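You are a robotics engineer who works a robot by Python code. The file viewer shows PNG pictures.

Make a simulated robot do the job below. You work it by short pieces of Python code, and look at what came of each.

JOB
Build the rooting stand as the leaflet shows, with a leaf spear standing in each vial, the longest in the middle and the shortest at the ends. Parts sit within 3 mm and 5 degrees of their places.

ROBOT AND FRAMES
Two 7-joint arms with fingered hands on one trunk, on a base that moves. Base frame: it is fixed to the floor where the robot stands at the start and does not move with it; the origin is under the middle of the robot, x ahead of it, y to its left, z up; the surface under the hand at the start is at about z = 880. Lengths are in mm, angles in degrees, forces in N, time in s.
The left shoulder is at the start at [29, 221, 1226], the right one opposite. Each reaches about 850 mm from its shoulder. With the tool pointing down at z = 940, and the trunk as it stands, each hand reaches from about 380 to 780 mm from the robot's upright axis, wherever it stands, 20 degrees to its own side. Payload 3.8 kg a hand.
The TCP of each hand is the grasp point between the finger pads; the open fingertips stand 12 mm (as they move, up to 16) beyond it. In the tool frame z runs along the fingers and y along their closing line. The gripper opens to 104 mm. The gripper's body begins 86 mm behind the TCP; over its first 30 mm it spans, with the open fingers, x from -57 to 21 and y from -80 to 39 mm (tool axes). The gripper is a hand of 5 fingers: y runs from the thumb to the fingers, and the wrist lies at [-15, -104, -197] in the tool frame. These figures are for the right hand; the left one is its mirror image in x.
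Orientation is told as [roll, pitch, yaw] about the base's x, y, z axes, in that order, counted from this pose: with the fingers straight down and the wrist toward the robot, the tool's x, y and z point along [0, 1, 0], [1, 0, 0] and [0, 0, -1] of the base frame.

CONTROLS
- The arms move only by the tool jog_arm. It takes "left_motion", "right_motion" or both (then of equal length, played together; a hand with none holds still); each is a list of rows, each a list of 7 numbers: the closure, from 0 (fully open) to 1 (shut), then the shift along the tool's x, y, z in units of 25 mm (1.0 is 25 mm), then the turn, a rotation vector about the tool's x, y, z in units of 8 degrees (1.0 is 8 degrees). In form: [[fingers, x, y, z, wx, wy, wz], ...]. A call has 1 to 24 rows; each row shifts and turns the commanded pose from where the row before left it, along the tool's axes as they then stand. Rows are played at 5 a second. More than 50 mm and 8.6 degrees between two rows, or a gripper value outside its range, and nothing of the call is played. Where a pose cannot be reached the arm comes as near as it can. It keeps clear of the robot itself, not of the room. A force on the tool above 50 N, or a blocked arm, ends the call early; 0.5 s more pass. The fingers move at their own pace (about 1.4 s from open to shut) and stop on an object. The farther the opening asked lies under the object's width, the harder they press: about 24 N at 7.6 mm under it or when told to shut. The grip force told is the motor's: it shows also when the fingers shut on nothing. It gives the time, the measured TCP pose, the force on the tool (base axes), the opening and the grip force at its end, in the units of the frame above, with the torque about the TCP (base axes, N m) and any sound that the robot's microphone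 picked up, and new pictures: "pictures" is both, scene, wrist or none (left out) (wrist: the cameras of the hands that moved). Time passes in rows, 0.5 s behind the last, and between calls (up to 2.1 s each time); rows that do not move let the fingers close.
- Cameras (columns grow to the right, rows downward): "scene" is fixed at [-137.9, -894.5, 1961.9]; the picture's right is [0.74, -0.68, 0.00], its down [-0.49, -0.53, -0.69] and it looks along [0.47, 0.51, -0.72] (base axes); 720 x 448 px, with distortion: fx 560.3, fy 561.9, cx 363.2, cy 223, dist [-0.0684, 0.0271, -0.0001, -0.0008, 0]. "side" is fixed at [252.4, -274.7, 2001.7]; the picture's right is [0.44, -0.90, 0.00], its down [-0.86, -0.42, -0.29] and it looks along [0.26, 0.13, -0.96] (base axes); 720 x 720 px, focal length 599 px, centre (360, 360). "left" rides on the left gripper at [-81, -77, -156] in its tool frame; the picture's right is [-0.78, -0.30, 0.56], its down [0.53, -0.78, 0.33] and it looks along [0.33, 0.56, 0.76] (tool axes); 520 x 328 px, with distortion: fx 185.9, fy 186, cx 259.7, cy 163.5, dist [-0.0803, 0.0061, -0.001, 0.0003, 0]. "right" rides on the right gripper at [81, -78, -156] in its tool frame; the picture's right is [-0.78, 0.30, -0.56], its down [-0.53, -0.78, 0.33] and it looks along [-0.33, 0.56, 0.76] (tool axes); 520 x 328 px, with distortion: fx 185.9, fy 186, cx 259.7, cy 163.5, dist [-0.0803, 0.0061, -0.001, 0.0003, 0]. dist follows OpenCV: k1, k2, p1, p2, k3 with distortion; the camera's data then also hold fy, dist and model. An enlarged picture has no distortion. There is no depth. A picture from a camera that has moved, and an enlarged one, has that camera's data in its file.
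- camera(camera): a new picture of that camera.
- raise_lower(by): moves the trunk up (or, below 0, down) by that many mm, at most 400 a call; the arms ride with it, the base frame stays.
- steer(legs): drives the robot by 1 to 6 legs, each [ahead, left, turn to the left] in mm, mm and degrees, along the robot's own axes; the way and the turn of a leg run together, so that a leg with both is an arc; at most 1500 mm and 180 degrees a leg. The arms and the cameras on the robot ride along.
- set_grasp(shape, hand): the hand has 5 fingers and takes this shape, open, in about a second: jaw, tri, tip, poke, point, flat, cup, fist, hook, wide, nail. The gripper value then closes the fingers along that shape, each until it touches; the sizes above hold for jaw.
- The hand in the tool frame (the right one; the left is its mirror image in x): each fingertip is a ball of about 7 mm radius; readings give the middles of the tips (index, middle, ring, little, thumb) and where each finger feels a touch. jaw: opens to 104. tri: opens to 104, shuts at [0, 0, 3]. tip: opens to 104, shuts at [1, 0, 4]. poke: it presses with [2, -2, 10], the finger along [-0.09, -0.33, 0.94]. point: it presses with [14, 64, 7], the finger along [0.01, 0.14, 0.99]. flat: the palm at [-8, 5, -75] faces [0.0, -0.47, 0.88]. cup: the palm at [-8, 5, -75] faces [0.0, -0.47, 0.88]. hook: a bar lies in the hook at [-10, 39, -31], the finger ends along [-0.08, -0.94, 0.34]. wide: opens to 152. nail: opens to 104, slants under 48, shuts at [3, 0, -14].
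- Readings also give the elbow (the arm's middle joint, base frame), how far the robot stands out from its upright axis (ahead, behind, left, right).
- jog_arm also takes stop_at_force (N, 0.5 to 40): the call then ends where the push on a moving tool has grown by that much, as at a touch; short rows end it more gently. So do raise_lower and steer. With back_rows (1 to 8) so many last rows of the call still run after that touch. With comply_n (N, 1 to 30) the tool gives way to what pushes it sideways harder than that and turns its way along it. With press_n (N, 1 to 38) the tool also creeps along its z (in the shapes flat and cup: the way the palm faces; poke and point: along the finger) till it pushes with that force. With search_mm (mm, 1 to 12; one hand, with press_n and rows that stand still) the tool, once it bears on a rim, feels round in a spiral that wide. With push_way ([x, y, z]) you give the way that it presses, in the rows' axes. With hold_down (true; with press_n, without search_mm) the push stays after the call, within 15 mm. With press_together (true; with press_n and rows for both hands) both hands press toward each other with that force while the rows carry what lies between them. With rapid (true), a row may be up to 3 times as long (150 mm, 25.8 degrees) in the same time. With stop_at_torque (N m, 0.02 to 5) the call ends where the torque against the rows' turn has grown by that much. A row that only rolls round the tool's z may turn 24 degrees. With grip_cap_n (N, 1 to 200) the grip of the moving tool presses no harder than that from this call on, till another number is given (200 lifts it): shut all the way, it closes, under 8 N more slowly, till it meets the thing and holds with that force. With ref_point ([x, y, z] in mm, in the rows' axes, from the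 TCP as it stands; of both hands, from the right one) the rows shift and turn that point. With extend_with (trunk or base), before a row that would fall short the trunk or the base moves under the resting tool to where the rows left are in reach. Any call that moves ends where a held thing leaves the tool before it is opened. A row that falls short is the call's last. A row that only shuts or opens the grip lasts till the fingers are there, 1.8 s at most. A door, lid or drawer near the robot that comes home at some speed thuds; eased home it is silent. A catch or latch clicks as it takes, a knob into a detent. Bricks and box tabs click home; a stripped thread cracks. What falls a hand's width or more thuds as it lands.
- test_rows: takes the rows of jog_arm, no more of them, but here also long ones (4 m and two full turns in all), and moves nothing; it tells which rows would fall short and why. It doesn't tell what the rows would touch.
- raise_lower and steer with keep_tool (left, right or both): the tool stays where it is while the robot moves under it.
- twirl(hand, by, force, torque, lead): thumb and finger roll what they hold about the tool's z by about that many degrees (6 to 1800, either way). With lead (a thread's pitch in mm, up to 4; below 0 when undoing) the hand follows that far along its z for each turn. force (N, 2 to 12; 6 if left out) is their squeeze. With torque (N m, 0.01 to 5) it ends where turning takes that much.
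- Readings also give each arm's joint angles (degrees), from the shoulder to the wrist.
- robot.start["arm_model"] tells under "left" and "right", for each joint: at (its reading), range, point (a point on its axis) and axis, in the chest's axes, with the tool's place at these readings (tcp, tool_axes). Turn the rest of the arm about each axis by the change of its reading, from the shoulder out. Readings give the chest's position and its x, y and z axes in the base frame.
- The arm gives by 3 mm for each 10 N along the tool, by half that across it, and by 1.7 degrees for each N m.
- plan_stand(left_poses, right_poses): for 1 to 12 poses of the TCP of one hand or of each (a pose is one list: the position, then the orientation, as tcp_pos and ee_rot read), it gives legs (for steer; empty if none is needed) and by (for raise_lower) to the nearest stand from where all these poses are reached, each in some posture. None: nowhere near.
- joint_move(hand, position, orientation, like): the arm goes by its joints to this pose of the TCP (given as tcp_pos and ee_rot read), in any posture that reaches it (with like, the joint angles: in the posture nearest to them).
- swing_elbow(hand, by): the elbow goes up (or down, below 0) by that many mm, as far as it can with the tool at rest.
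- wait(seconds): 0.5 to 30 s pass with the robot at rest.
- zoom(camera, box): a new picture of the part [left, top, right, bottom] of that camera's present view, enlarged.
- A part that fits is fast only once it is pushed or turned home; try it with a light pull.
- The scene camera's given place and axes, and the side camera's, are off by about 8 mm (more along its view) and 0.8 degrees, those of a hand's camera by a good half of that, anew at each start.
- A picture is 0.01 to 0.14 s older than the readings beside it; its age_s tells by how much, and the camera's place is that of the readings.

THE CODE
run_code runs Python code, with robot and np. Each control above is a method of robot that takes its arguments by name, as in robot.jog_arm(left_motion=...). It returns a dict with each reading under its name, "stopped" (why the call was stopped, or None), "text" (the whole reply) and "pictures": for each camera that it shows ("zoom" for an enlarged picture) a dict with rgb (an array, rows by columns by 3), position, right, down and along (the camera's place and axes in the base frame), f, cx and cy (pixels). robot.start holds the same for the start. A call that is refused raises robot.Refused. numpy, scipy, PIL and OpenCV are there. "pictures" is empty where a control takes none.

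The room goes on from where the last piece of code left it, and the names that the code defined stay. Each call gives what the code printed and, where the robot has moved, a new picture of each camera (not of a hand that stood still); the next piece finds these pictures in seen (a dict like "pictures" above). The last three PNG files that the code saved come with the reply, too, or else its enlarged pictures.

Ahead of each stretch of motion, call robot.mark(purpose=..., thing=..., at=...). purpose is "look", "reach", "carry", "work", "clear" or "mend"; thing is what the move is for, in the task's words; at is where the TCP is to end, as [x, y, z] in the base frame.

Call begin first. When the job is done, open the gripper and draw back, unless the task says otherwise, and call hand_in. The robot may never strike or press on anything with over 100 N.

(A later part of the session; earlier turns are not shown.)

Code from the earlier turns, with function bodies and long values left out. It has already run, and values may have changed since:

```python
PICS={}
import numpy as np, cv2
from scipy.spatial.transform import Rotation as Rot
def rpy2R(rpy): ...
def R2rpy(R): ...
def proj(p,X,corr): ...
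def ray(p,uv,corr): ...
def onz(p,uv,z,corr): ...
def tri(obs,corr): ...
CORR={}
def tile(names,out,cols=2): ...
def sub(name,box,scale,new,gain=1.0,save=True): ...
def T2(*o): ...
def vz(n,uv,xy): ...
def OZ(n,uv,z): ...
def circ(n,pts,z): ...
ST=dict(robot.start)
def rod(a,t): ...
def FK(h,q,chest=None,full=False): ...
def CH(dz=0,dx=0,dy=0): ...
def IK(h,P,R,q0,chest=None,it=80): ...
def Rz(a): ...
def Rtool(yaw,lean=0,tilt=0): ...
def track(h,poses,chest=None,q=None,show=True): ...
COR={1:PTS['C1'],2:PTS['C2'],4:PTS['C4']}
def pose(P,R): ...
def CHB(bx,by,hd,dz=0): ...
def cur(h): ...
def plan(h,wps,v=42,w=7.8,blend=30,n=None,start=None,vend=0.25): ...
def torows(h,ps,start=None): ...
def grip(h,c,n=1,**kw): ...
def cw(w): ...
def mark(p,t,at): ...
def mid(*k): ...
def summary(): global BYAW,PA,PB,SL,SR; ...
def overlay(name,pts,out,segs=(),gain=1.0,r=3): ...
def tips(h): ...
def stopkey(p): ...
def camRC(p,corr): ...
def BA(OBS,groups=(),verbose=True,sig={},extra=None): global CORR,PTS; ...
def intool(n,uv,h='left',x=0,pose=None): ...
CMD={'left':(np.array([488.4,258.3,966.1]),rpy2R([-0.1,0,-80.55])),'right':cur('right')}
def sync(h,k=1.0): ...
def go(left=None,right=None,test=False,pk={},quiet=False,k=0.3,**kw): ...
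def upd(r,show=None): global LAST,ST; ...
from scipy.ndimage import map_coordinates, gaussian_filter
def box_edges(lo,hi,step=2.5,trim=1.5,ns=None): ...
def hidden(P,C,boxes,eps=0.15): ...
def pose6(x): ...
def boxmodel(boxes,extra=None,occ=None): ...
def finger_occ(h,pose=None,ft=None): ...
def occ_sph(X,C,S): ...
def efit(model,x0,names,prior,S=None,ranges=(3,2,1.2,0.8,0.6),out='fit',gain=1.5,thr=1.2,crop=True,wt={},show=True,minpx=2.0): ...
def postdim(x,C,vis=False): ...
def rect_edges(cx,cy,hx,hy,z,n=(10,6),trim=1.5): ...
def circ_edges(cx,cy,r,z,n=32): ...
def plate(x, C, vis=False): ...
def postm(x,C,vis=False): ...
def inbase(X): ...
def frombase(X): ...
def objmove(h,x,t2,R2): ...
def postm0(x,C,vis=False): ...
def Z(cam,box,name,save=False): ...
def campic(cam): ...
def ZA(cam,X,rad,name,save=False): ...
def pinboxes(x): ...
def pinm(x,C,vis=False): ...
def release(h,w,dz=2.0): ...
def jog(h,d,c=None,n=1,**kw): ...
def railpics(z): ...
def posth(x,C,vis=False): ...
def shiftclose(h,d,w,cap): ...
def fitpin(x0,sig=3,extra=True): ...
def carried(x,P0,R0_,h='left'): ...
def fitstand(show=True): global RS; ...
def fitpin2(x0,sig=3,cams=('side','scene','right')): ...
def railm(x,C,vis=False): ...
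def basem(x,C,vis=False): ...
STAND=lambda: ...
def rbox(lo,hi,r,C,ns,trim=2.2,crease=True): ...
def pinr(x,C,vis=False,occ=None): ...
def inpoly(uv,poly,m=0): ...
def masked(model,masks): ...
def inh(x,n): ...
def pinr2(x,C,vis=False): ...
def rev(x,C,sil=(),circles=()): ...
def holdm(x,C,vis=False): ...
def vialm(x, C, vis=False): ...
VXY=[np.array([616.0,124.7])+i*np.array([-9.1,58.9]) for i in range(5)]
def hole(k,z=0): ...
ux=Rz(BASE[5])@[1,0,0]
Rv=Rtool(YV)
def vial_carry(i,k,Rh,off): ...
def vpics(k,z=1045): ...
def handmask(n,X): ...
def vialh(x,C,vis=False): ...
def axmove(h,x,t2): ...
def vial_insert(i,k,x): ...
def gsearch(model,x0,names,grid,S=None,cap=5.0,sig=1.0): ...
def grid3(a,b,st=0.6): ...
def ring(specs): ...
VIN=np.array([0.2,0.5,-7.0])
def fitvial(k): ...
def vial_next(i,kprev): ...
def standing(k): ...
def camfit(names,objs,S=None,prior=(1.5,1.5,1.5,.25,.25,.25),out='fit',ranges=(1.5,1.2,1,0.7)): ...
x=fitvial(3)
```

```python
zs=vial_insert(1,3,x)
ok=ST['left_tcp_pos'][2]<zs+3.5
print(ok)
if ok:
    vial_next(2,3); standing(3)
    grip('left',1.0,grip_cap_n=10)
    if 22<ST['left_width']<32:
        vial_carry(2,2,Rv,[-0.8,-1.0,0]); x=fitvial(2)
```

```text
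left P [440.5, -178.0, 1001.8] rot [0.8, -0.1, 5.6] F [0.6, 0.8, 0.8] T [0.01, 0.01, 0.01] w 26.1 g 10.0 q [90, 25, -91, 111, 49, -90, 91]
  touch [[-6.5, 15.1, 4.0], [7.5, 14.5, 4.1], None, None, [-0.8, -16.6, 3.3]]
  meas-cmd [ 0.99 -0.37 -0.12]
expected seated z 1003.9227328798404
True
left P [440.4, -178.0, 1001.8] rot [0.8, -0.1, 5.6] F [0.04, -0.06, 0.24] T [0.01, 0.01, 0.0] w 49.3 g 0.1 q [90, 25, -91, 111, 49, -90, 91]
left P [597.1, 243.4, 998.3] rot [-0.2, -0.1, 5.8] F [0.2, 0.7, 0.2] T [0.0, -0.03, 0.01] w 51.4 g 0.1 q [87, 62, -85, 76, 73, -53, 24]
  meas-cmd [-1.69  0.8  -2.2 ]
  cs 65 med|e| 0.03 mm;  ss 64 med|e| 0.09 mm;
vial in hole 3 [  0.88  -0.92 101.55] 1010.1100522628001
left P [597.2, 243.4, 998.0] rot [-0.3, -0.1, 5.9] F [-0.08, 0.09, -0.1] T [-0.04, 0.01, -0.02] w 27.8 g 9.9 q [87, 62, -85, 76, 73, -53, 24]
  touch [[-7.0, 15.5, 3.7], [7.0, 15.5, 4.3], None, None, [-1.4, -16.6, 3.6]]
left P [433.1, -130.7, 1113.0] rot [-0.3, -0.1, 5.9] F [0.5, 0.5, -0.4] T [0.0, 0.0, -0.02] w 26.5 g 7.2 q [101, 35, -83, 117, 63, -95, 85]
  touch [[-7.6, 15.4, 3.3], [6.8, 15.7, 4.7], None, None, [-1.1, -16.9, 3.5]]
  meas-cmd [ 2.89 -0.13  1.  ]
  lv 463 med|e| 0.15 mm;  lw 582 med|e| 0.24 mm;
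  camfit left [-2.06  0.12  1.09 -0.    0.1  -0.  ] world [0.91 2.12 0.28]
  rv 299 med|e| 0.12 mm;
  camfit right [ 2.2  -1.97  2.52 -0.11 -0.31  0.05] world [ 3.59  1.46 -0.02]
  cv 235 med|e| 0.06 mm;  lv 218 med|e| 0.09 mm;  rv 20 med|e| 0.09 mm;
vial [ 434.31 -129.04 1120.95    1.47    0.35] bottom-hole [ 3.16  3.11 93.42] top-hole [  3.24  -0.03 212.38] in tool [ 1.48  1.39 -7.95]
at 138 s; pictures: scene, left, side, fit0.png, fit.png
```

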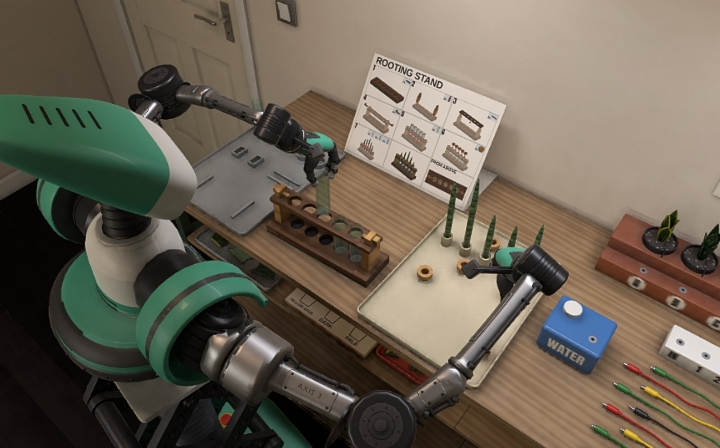

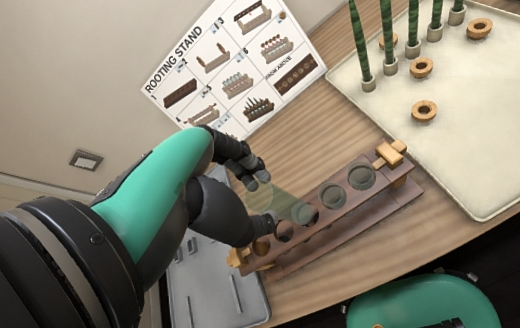

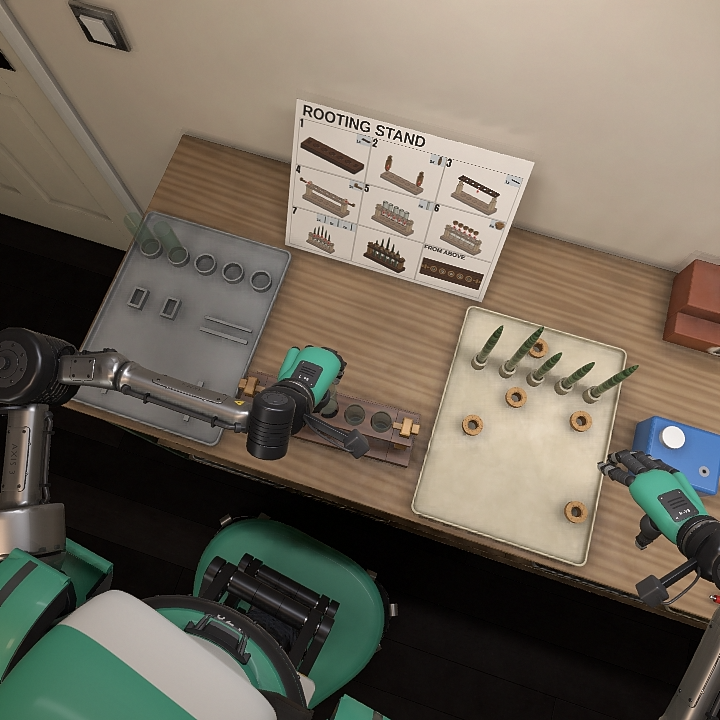

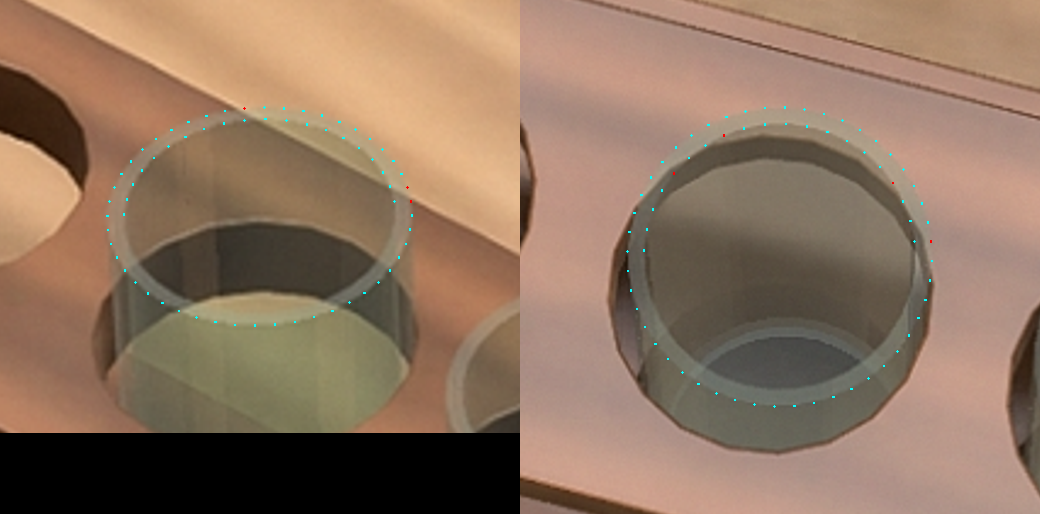

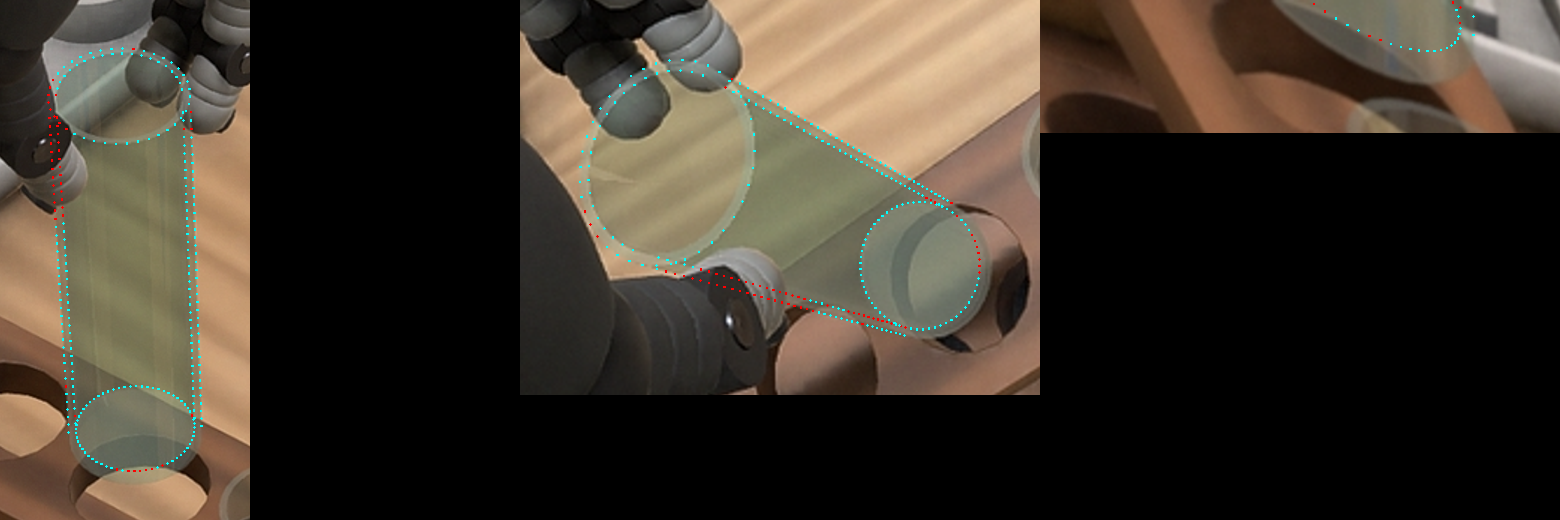

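```python
def vial_next(i,kprev):
    P=CMD['left'][0]
    mark('clear','vial %d'%i,P+[0,0,45]); grip('left',cw(50))
    G=np.r_[VXY[i],1001.7]+Rv@[0,1.0,0]
    mark('reach','vial %d'%(i+1),G)
    go(left=[(P+[0,0,48],None,None),(G+[0,0,52]-ux*20,Rv,cw(52)),(G+[0,0,30],None,None),(G,None,None)],pk=dict(blend=14),k=0.2)
zs=vial_insert(2,2,x)
ok=ST['left_tcp_pos'][2]<zs+3.5
print(ok)
if ok:
    vial_next(3,2); standing(2)
    grip('left',1.0,grip_cap_n=10)
    if 22<ST['left_width']<32:
        vial_carry(3,1,Rv,[-0.8,-1.5,0]); x=fitvial(1)
```

```text
left P [428.7, -129.2, 999.5] rot [-1.6, -0.3, 5.8] F [-0.7, -0.3, 1.5] T [0.0, 0.02, 0.0] w 27.5 g 6.9 q [91, 37, -93, 120, 48, -86, 92]
  touch [[-7.8, 14.7, 4.6], [5.9, 14.6, 3.5], None, None, [-2.3, -18.5, 4.6]]
  meas-cmd [ 0.72  1.79 -0.07]
expected seated z 1001.5749029357801
True
left P [428.9, -129.2, 999.2] rot [-1.6, -0.3, 5.8] F [0.29, 0.17, 0.53] T [0.0, -0.01, 0.04] w 49.9 g 0.0 q [91, 37, -93, 120, 48, -86, 92]
left P [591.4, 301.9, 1003.8] rot [-0.1, -0.1, 5.5] F [-0.2, -0.3, -0.6] T [0.01, 0.01, 0.0] w 51.4 g 0.2 q [87, 64, -85, 68, 80, -52, 12]
  meas-cmd [1.71 0.4  2.1 ]
  cs 63 med|e| 0.11 mm;  ss 62 med|e| 0.09 mm;
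vial in hole 2 [  0.35  -0.83 101.64] 1010.2022428443987
left P [590.9, 301.9, 1003.4] rot [-0.2, -0.1, 5.7] F [0.07, 0.01, 0.27] T [0.0, 0.0, -0.01] w 27.8 g 6.8 q [87, 64, -85, 69, 80, -52, 13]
  touch [[-7.2, 15.0, 3.7], [6.4, 15.1, 4.5], None, None, [0.4, -17.0, 3.7]]
left P [419.6, -83.8, 1112.0] rot [-0.1, 0.0, 5.8] F [-0.8, 0.5, -0.2] T [0.01, 0.04, -0.02] w 27.1 g 9.8 q [104, 45, -85, 124, 66, -92, 83]
  touch [[-7.4, 15.0, 3.9], [7.2, 14.7, 4.1], None, None, [0.3, -17.6, 2.9]]
  meas-cmd [-0.59  1.08  0.  ]
  lv 386 med|e| 0.14 mm;  lw 589 med|e| 0.23 mm;
  camfit left [-4.36 -0.26  1.27 -0.14  0.33 -0.05] world [1.82 3.86 1.56]
  rv 298 med|e| 0.13 mm;
  camfit right [ 3.43 -2.57  2.31 -0.26 -0.48  0.06] world [4.5  1.56 1.02]
  cv 224 med|e| 0.07 mm;  lv 207 med|e| 0.14 mm;
vial [ 422.24  -80.94 1114.99    0.37    0.78] bottom-hole [-0.19  3.9  87.44] top-hole [  1.23   2.81 206.43] in tool [ 2.58  2.91 -3.  ]
at 154 s; pictures: scene, left, side, fit0.png, fit.png
```

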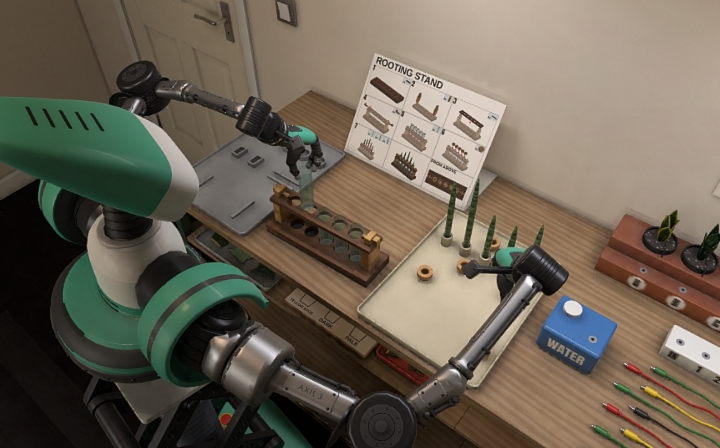

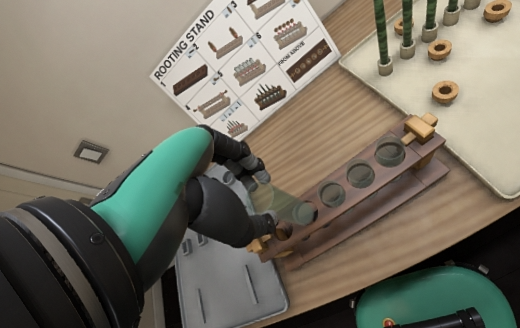

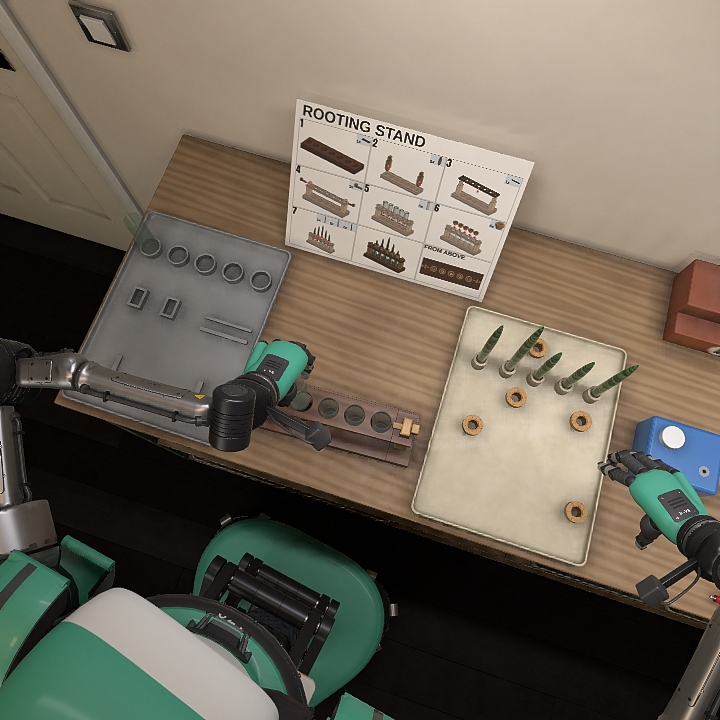

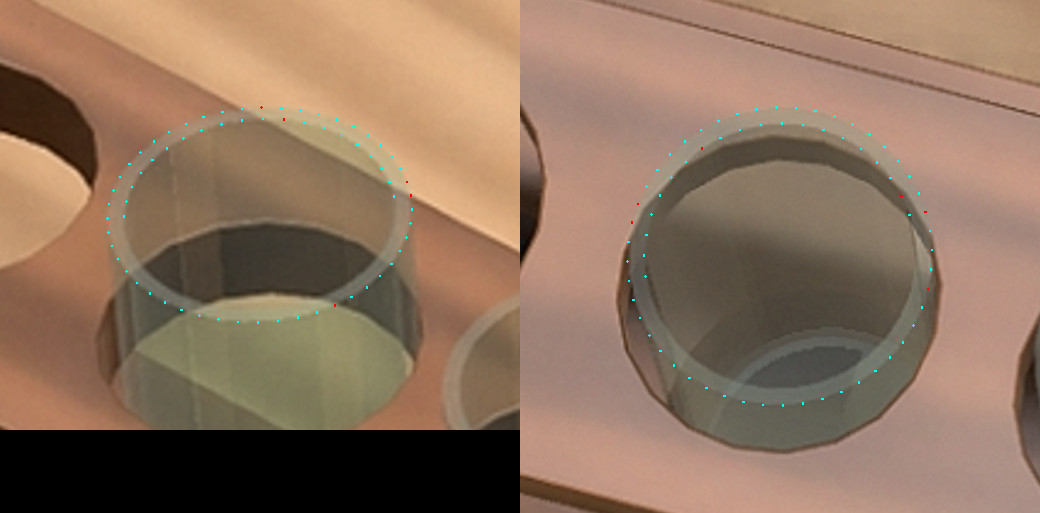

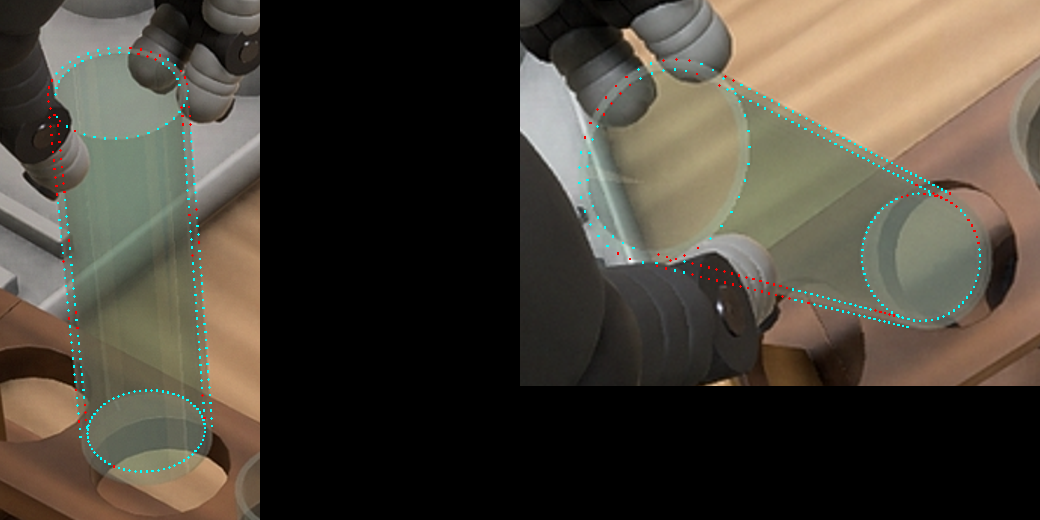

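```python
def refit_side(k,x):
    P,R=cur('left'); X=hole(k); X[2]=1000; ZA('side',X,50,'sv')
    S=np.vstack([finger_occ('left')*[1,1,1,.9],np.r_[P+R@[15,-104,-197],48]])
    t,Ro=pose6([*x[:5],0]); bot=t+Ro@[0,0,-114.1]; N=['cv','lv','sv']
    g=gsearch(ring([(15.1,0,64,'all')]),[*bot,0,0],N,grid3(3,3,0.5),S,cap=3); print('shift',g)
    x=np.array(x); x[:3]+=g
    x=efit(vialh,x,N,[2,2,2,2,2,0,0],S=S,ranges=(.9,.7,.5),thr=0.6,gain=1.4,minpx=1.2)
    t,Ro=pose6([*x[:5],0]); hk=inbase(hole(k)); print('vial',x[:5],'bottom-hole',inbase(t+Ro@[0,0,-119])-hk,'top-hole',inbase(t)-hk,'in tool',R.T@(x[:3]-P))
    return x
x2=refit_side(1,x)
```

```text
shift [-0.5 -1.   1.5]
  cv 225 med|e| 0.11 mm;  lv 206 med|e| 0.16 mm;  sv 141 med|e| 0.21 mm;
vial [ 421.86  -81.4  1115.57    0.31    0.74] bottom-hole [-0.61  3.37 88.02] top-hole [  0.77   2.43 207.01] in tool [ 2.15  2.5  -3.58]
at 154 s; pictures: fit.png
```

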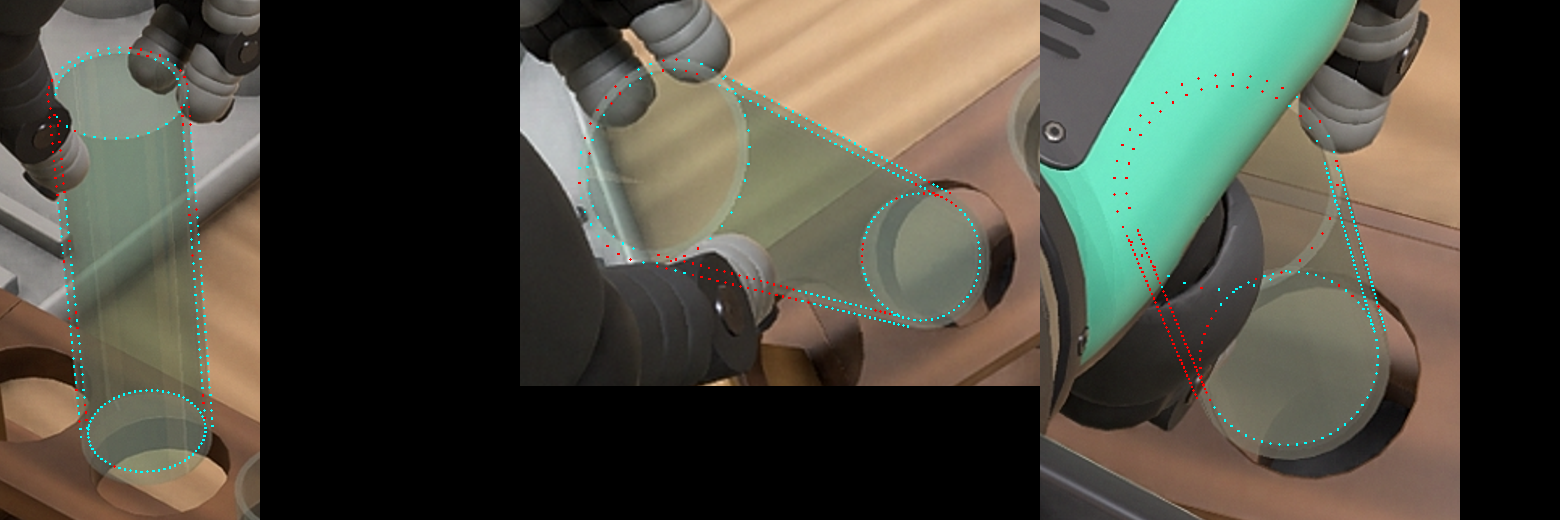

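```python
zs=vial_insert(3,1,x2)
ok=ST['left_tcp_pos'][2]<zs+3.5
print(ok)
if ok:
    vial_next(4,1); standing(1)
    grip('left',1.0,grip_cap_n=10)
    if 22<ST['left_width']<32:
        vial_carry(4,0,Rv,[-2.5,-1.5,-7]); x=fitvial(0); x2=refit_side(0,x)
```

```text
left P [420.6, -85.6, 1004.0] rot [-0.5, -0.8, 5.9] F [-0.1, 0.7, 0.1] T [-0.01, 0.01, 0.02] w 27.1 g 10.5 q [94, 45, -95, 126, 49, -84, 90]
  touch [[-6.7, 15.0, 4.2], [8.5, 15.1, 3.5], None, None, [1.6, -16.4, 3.1]]
  meas-cmd [ 0.42  1.16 -0.72]
expected seated z 1006.7223609994682
True
left P [420.4, -85.5, 1003.7] rot [-0.5, -0.8, 5.9] F [0.17, -0.29, 0.32] T [-0.03, 0.0, -0.02] w 49.8 g 0.1 q [94, 45, -95, 126, 49, -84, 90]
left P [579.5, 360.7, 1002.2] rot [0.3, 0.0, 6.0] F [0.4, 0.0, -0.1] T [-0.01, 0.01, 0.0] w 50.7 g 0.0 q [90, 66, -90, 61, 89, -50, 2]
  meas-cmd [-1.09  0.3   0.5 ]
  cs 66 med|e| 0.08 mm;  ss 65 med|e| 0.09 mm;
vial in hole 1 [  1.26   0.02 101.53] 1010.0970098301718
left P [579.5, 360.5, 1002.0] rot [0.4, -0.1, 6.0] F [-0.09, 0.07, 0.24] T [0.0, -0.01, -0.03] w 25.4 g 10.1 q [90, 66, -90, 61, 89, -50, 2]
  touch [[-5.7, 12.8, 3.7], [6.7, 14.7, 3.6], None, None, [1.3, -18.2, 2.8]]
left P [410.7, -41.2, 1119.3] rot [0.1, 0.0, 5.8] F [-0.4, 0.1, -0.6] T [-0.02, 0.0, 0.01] w 25.7 g 10.3 q [106, 54, -86, 128, 68, -90, 79]
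  touch [[-6.6, 14.9, 4.3], [7.3, 14.6, 3.6], None, None, [1.0, -16.9, 3.1]]
  meas-cmd [-0.14 -0.37  0.3 ]
  lv 347 med|e| 0.14 mm;  lw 592 med|e| 0.24 mm;
  camfit left [-3.4  -1.59  1.55 -0.11  0.33 -0.06] world [2.86 2.59 1.26]
  cv 228 med|e| 0.07 mm;  lv 201 med|e| 0.13 mm;
vial [ 412.    -35.68 1124.57   -0.67   -0.47] bottom-hole [ 1.1   0.93 97.02] top-hole [  0.43   2.48 216.  ] in tool [ 5.37  1.85 -5.26]
shift [-0.5 -1.   1.5]
  cv 230 med|e| 0.12 mm;  lv 196 med|e| 0.15 mm;  sv 155 med|e| 0.14 mm;
vial [ 411.66  -36.08 1125.14   -0.85   -0.49] bottom-hole [ 0.65  0.22 97.6 ] top-hole [  0.01   2.16 216.58] in tool [ 5.01  1.47 -5.83]
at 171 s; pictures: scene, left, side, fit0.png, fit.png
```

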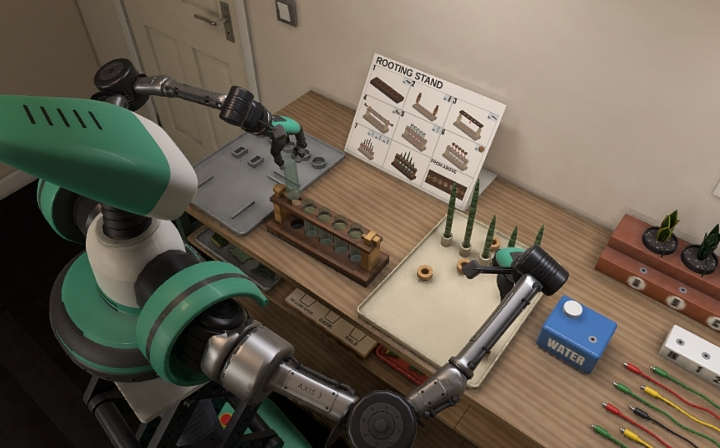

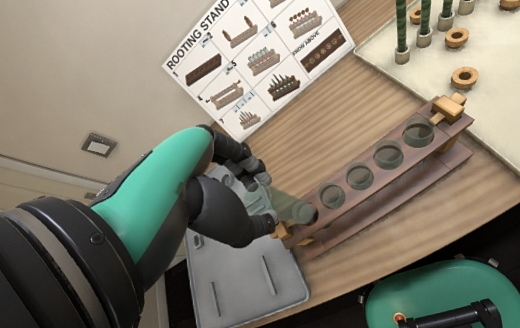

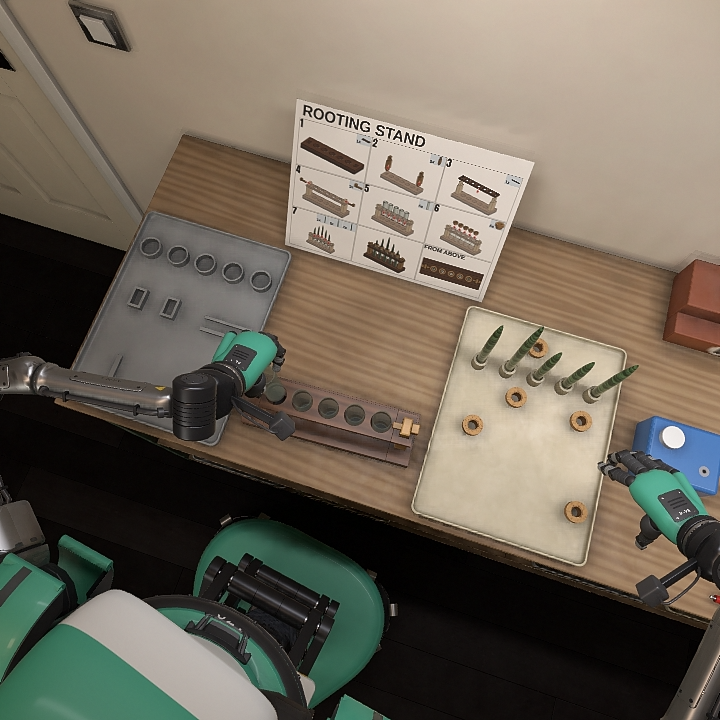

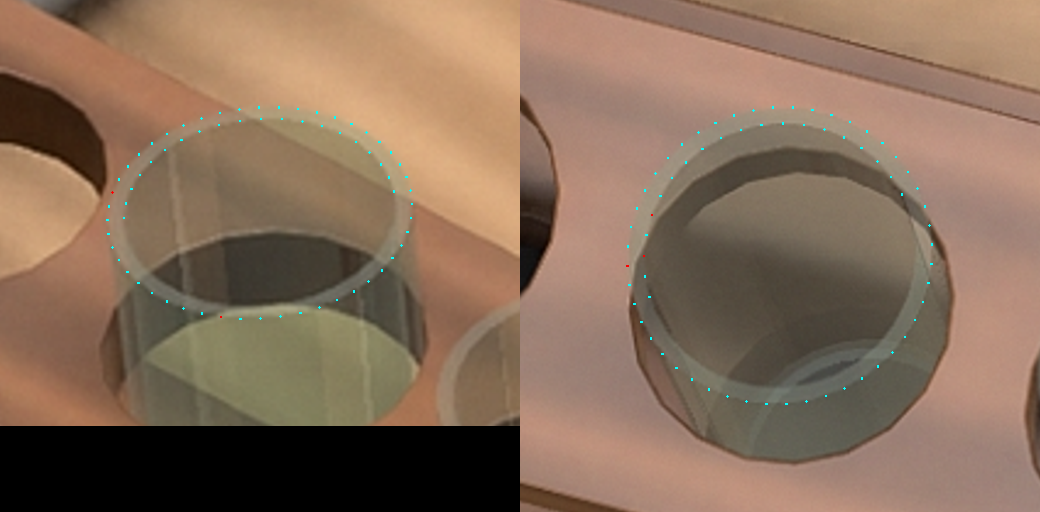

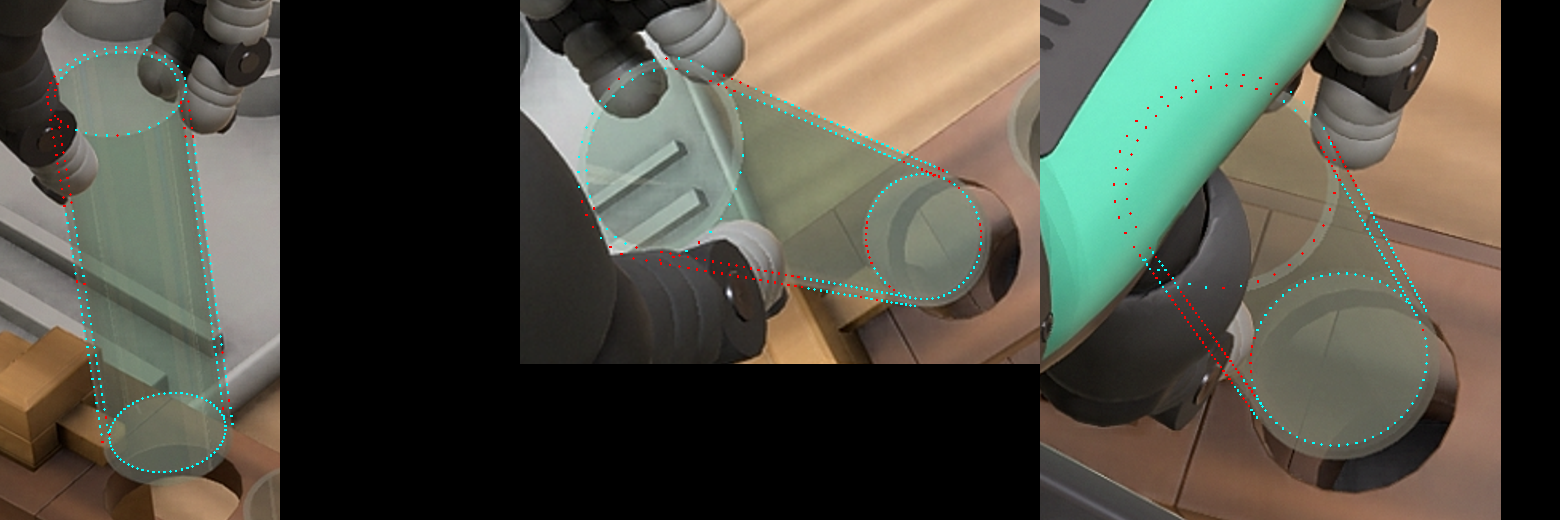

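```python
zs=vial_insert(4,0,x2)
X=hole(0); X[2]=960; ZA('scene',X,75,'cv',True)
print(robot.test_rows(right_motion=[[0,0,0,0,0,0,0]])['text'])
```

```text
left P [411.3, -42.8, 1002.5] rot [0.8, 0.0, 5.7] F [0.4, 0.8, 1.2] T [0.05, -0.05, 0.01] w 25.8 g 10.1 q [96, 54, -97, 130, 51, -82, 86]
  touch [[-6.2, 14.6, 3.8], [6.5, 14.6, 3.6], None, None, [0.7, -17.1, 2.5]]
  meas-cmd [-0.21 -0.33  0.35]
expected seated z 1004.1533939809232
every row is in reach
right fingertips at the last pose, as now bent (base frame): [[515.0, -555.0, 1097.0], [527.0, -566.0, 1096.0], [539.0, -578.0, 1100.0], [549.0, -590.0, 1119.0], [436.0, -641.0, 1098.0]]
at 176 s; pictures: scene, left, side, cv.png
```

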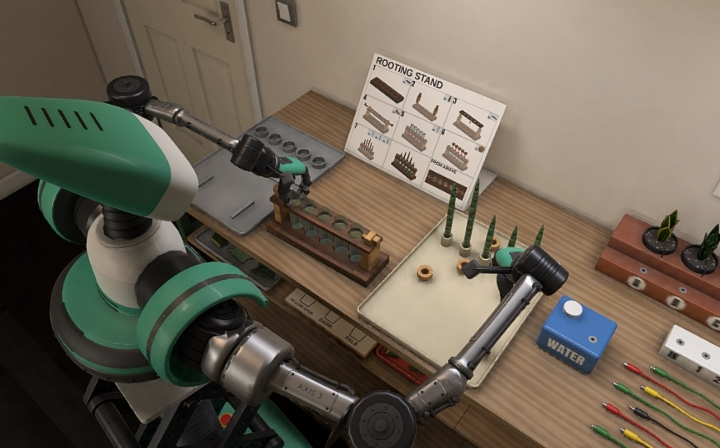

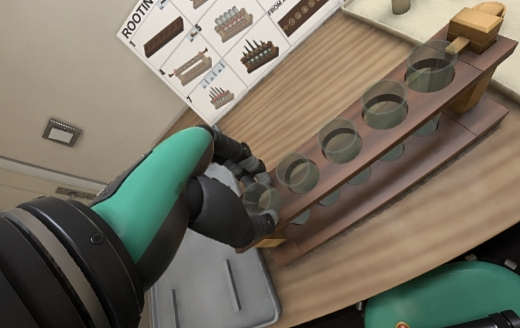

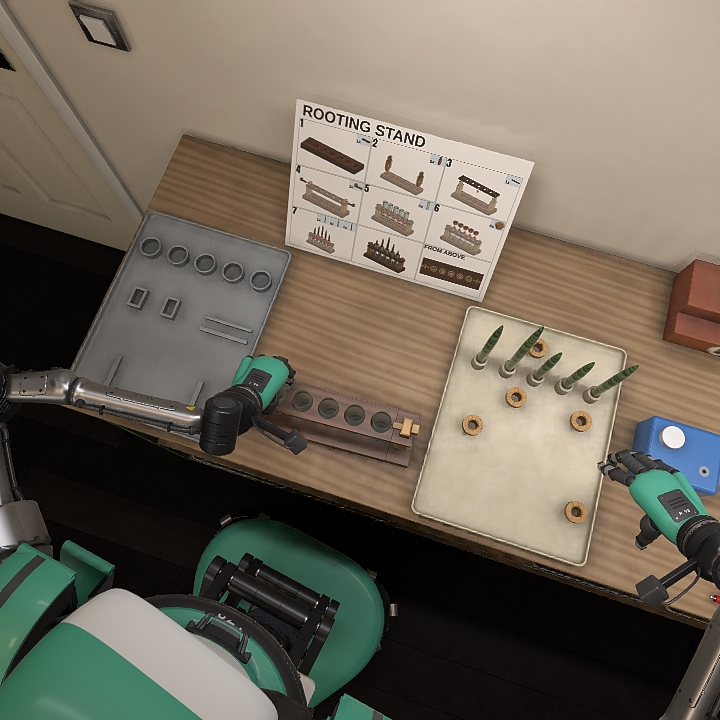

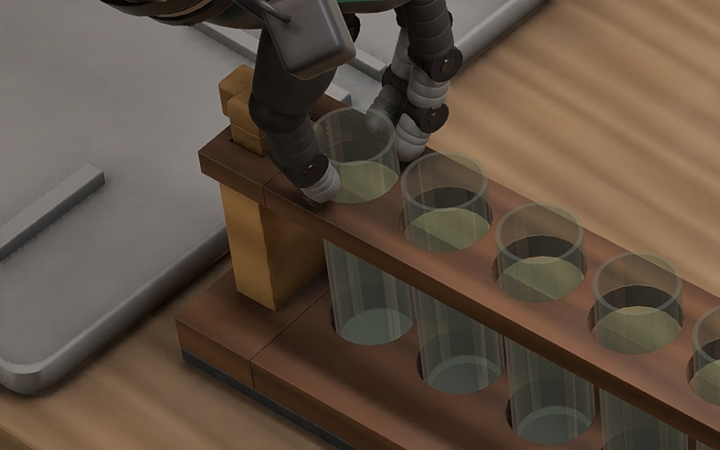

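```python
def caps(a,b,r0,r1=None,n=None):
    a=np.array(a,float); b=np.array(b,float); r1=r0 if r1 is None else r1; n=n or max(2,int(np.linalg.norm(b-a)/(0.6*min(r0,r1)))+1)
    s=np.linspace(0,1,n)[:,None]; return np.c_[a+(b-a)*s,r0+(r1-r0)*s]
def handsph(w,h='right'):
    "spheres round the hand in shape tri, tool frame"
    y=w/2+7; S=[]
    for xx,xm in((8.7,12),(-8.7,-9)):
        S+=[caps((xx,y,3.5),(xx,y+5,-8),7.5,10),caps((xx,y+5,-8),(xx,y*0.6+22,-34),10,11),caps((xx,y*0.6+22,-34),(xm,26,-77),11,12)]
    for xx,dz in((-28,0),(-45,-10)):
        S+=[caps((xx,24,-78+dz),(xx,38,-36+dz),11),caps((xx,38,-36+dz),(xx+3,10,-36+dz),10),caps((xx+3,10,-36+dz),(xx+5,-7,-55+dz),9)]
    S+=[caps((0,-y,2.5),(0,-y-8,-18),8,11),caps((0,-y-8,-18),(0,-y*0.5-29,-45),11,13),caps((0,-y*0.5-29,-55),(0,-45,-90),15,20)]
    for xx in(5,-17,-40): S+=[caps((xx,20,-84),(xx*0.8-3,-45,-125),17,22)]
    S+=[caps((-15,-55,-140),(-15,-80,-170),37,40),caps((-15,-95,-187),(-15,-104,-197),46,48)]
    S+=[caps((15,-88,-178),(80,-88,-172),11),np.array([[85,-85,-165,24]])]
    S=np.vstack(S)
    if h=='left': S[:,0]*=-1
    return S
def armsph(h,q,chest=None,w=50):
    P,R,pts,_=FK(h,q,chest,True); S=handsph(w,h); S[:,:3]=S[:,:3]@R.T+P
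    return np.vstack([S,caps(pts[5],pts[4],28,36),caps(pts[4],pts[3],36,40),np.r_[pts[3],68][None],caps(pts[3],pts[2],45)])
Z('side',[580,420,720,640],'hs'); Z('scene',[400,215,600,350],'hc')
S=armsph('right',ST['right_joint angles'],w=104); S[:,:3]+=cur('right')[0]-FK('right',ST['right_joint angles'])[0]
tile([overlay('hs',S,None,gain=1.4),overlay('hc',S,None,gain=1.4)],'hand1',2)
def corkm(x,C,vis=False):
    # origin: middle of the top face; x[5:]: flange r, flange height, plug r, height, bore r, chamfer r
    rf,hf,rp,H,rb,rc=x[5:11]
    P,T,V=rev(x,C,[(rf,-1,rf,-hf+1,6)],[(rf,0,56,'all'),(rf,-hf,56,'near'),(rc,0,32,'all')])
    return V if vis else (P,T)
CK={}
for i in (1,2,3,4,5):
    N=['s_spA','s_spB','s_c5','c_sp']
    CK[i]=efit(corkm,[*COR[i][:3],0,0,19,12,15,24,9.1,11],N,[2,2,2 if i in(1,2,4) else .1,0,0,.5,1.5,0,0,0,.5],ranges=(1.5,1,.7,.5),out='fit0' if i==1 else None,show=False); print(i,CK[i])
ZA('left',COR[1],40,'lc',True)
```

```text
1 [ 537.4  -369.67  912.36    0.      0.     18.81   11.97   15.     24.      9.1    10.88]
2 [ 622.35 -421.37  912.37    0.      0.     18.84   11.92   15.     24.      9.1    10.89]
3 [ 730.61 -420.89  912.41    0.      0.     18.85   11.96   15.     24.      9.1    10.9 ]
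4 [ 634.52 -545.57  912.19    0.      0.     18.86   11.88   15.     24.      9.1    10.9 ]
5 [ 477.02 -595.43  912.4     0.      0.     18.83   11.96   15.     24.      9.1    10.89]
at 176 s; pictures: hand1.png, fit0.png, lc.png
```

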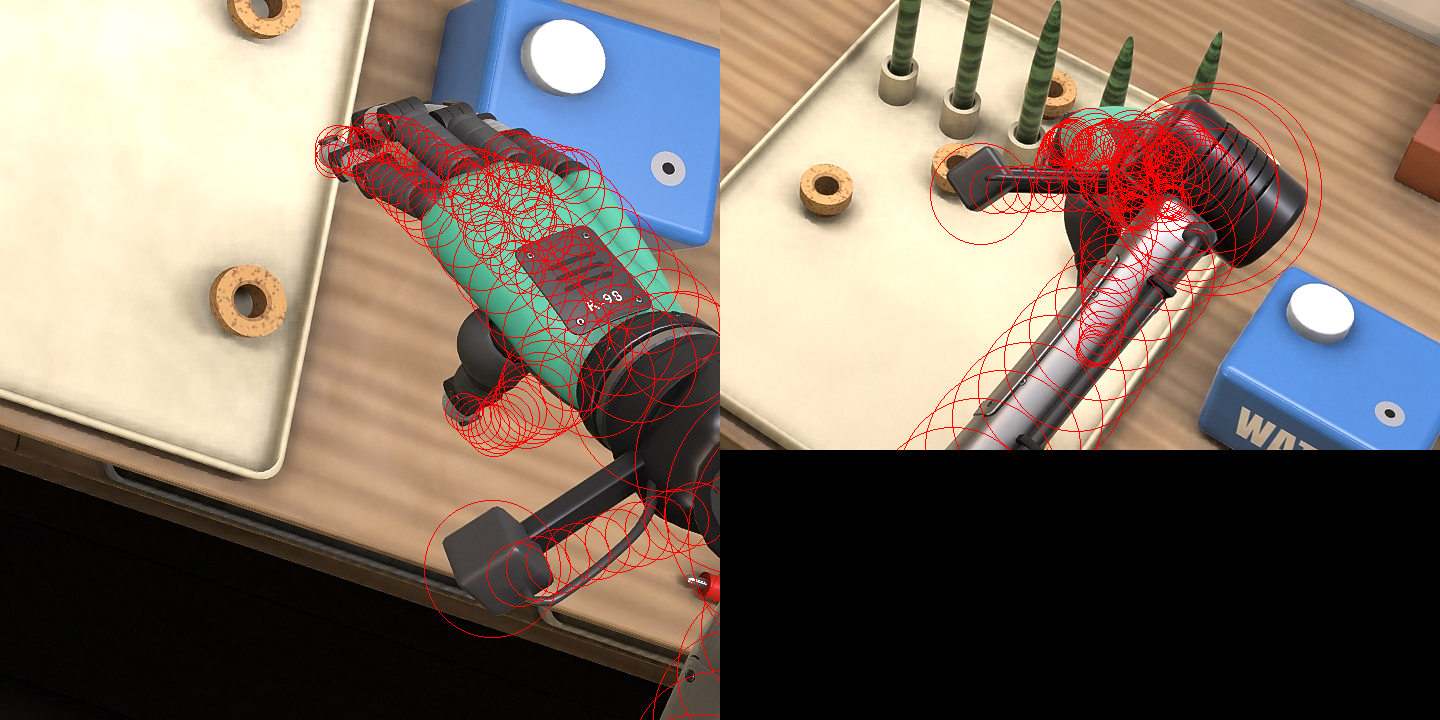

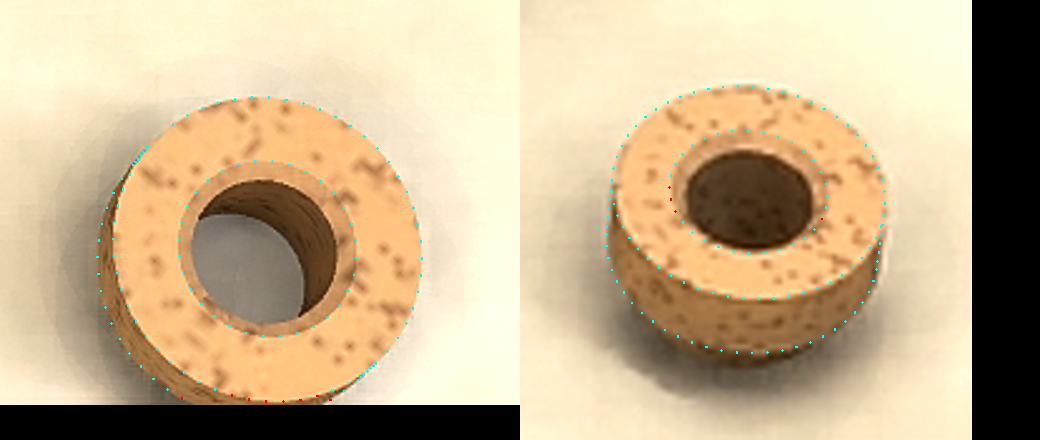

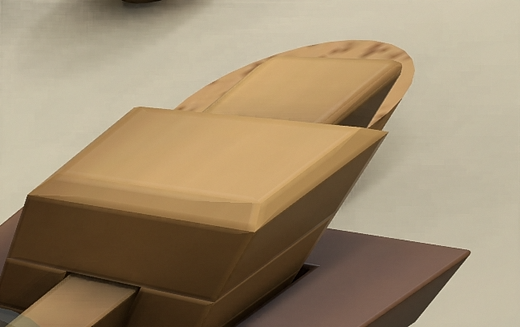

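```python
SS=np.array([3,10,20,30,45,60,80,110,140])
def spearm(x,C,vis=False):
    # origin at the tip; x[5] shown length, x[6:] radii at SS
    s=np.r_[SS,x[5]]; r=np.r_[x[6:],x[-1]]
    P,T,V=rev(x,C,[(r[i],-s[i],r[i+1],-s[i+1],6) for i in range(len(s)-1)],[])
    return V if vis else (P,T)
SP={}
for i,L in((1,208),(2,250),(3,169),(4,169),(5,208)):
    SP[i]=efit(spearm,[*PTS['T%d'%i],0,0,max(L-30,141),2.5,4,5.5,6.5,7.5,8,8,8,8],['s_spA','s_spB','c_sp'],[1,1,.2,.3,.3,0]+[1.5]*9,ranges=(1.5,1,.7,.5),out='fit0' if i==2 else None,show=False); print(i,SP[i])
def handsph(w,h='right'):
    y=w/2+7; S=[]
    for xx,xm in((8.7,12),(-8.7,-9)):
        S+=[caps((xx,y,3.5),(xx,y+5,-8),7.5,10),caps((xx,y+5,-8),(xx,y*0.6+22,-34),10,11),caps((xx,y*0.6+22,-34),(xm,26,-77),11,12)]
    for xx,dz in((-28,0),(-45,-10)):
        S+=[caps((xx,24,-78+dz),(xx,38,-36+dz),11),caps((xx,38,-36+dz),(xx+3,10,-36+dz),10),caps((xx+3,10,-36+dz),(xx+5,-7,-55+dz),9)]
    S+=[caps((0,-y,2.5),(0,-y-8,-18),8,11),caps((0,-y-8,-18),(0,-y*0.5-29,-45),11,13),caps((0,-y*0.5-29,-55),(0,-45,-90),15,20)]
    for xx in(5,-17,-40): S+=[caps((xx,20,-84),(xx*0.8-3,-45,-125),17,22)]
    S+=[caps((-15,-55,-140),(-15,-80,-170),37,40),caps((-15,-95,-187),(-15,-104,-197),46,48)]
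    S+=[caps((15,-68,-163),(80,-82,-168),12),caps((15,-85,-178),(85,-95,-175),8),np.array([[84,-82,-163,23]])]
    S=np.vstack(S)
    if h=='left': S[:,0]*=-1
    return S
def armsph(h,q,chest=None,w=50):
    P,R,pts,_=FK(h,q,chest,True); S=handsph(w,h); S[:,:3]=S[:,:3]@R.T+P
    return np.vstack([S,caps(pts[5],pts[4],24,32),caps(pts[4],pts[3],32,40),np.r_[pts[3],68][None],caps(pts[3],pts[2],45)])
def clr(S,spears):
    "least gap between spheres and upright spears (x,y,top)"
    out=[]
    for sx,sy,top in spears:
        dz=np.maximum(S[:,2]-top,0); dh=np.hypot(S[:,0]-sx,S[:,1]-sy); rr=np.interp(top-S[:,2],[0,20,60],[2,5.5,8.2])
        out.append((np.hypot(dh,dz)-rr-S[:,3]).min())
    return np.array(out)
TRAY=[SP[i][:3] for i in range(1,6)]
res=[]
G3=np.r_[CK[3][:2],909]
for yaw in range(50,115,10):
    for lean in(-20,-10,0,10):
        for tilt in(-10,-5,0,5,10):
            R=Rtool(yaw,lean,tilt); S=handsph(50); S[:,:3]=S[:,:3]@R.T+G3
            res.append((clr(S,TRAY).min(),yaw,lean,tilt,*(G3+R@[-15,-104,-197])))
res=np.array(res); print(res[np.argsort(-res[:,0])][:12]); print(res[(res[:,2]==0)&(res[:,3]==0)])
```

```text
1 [ 659.38 -331.83 1096.14   -0.03   -0.04  178.      1.69    3.19    4.17    5.32    6.47    7.01    7.85    7.86    7.91]
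2 [ 667.66 -384.32 1137.48   -0.63   -0.1   220.      2.76    4.19    5.09    5.84    7.06    7.37    8.48    7.53    7.78]
3 [ 676.75 -439.99 1057.5    -0.06   -0.11  141.      1.54    3.3     4.52    5.9     6.76    7.59    7.87    7.89    7.95]
4 [ 685.32 -494.11 1056.92   -0.04   -0.09  141.      1.83    3.41    4.61    5.95    6.8     7.62    7.87    7.89    7.95]
5 [ 693.89 -548.19 1097.18   -0.06   -0.07  178.      1.31    3.02    4.04    5.07    6.33    6.86    7.8     7.8     7.86]
[[  24.4    90.      0.     10.    745.61 -489.1  1121.07]
 [  20.34   80.     10.     10.    769.58 -497.03 1115.24]
 [  19.55   90.     10.     10.    782.21 -489.1  1115.24]
 [  18.13   80.      0.     10.    733.54 -490.67 1121.07]
 [  17.26   70.     10.     10.    755.77 -502.64 1115.24]
 [  16.76   80.     10.      5.    765.26 -514.77 1108.59]
 [  16.67  110.     10.     10.    802.43 -467.34 1115.24]
 [  16.06   60.     10.     10.    741.19 -505.76 1115.24]
 [  15.83  100.     10.     10.    793.27 -479.11 1115.24]
 [  14.64  100.      0.     10.    757.23 -485.46 1121.07]
 [  14.19  110.     10.      5.    807.56 -484.87 1108.59]
 [  14.1    70.      0.     10.    721.38 -490.12 1121.07]]
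[[ -19.16   50.      0.      0.    675.25 -510.2  1106.  ]
 [ -18.9    60.      0.      0.    691.6  -518.46 1106.  ]
 [ -19.87   70.      0.      0.    709.14 -523.75 1106.  ]
 [  -8.87   80.      0.      0.    727.32 -525.92 1106.  ]
 [   3.39   90.      0.      0.    745.61 -524.89 1106.  ]
 [   8.15  100.      0.      0.    763.44 -520.71 1106.  ]
 [  -3.09  110.      0.      0.    780.28 -513.49 1106.  ]]
at 176 s; pictures: fit0.png
```

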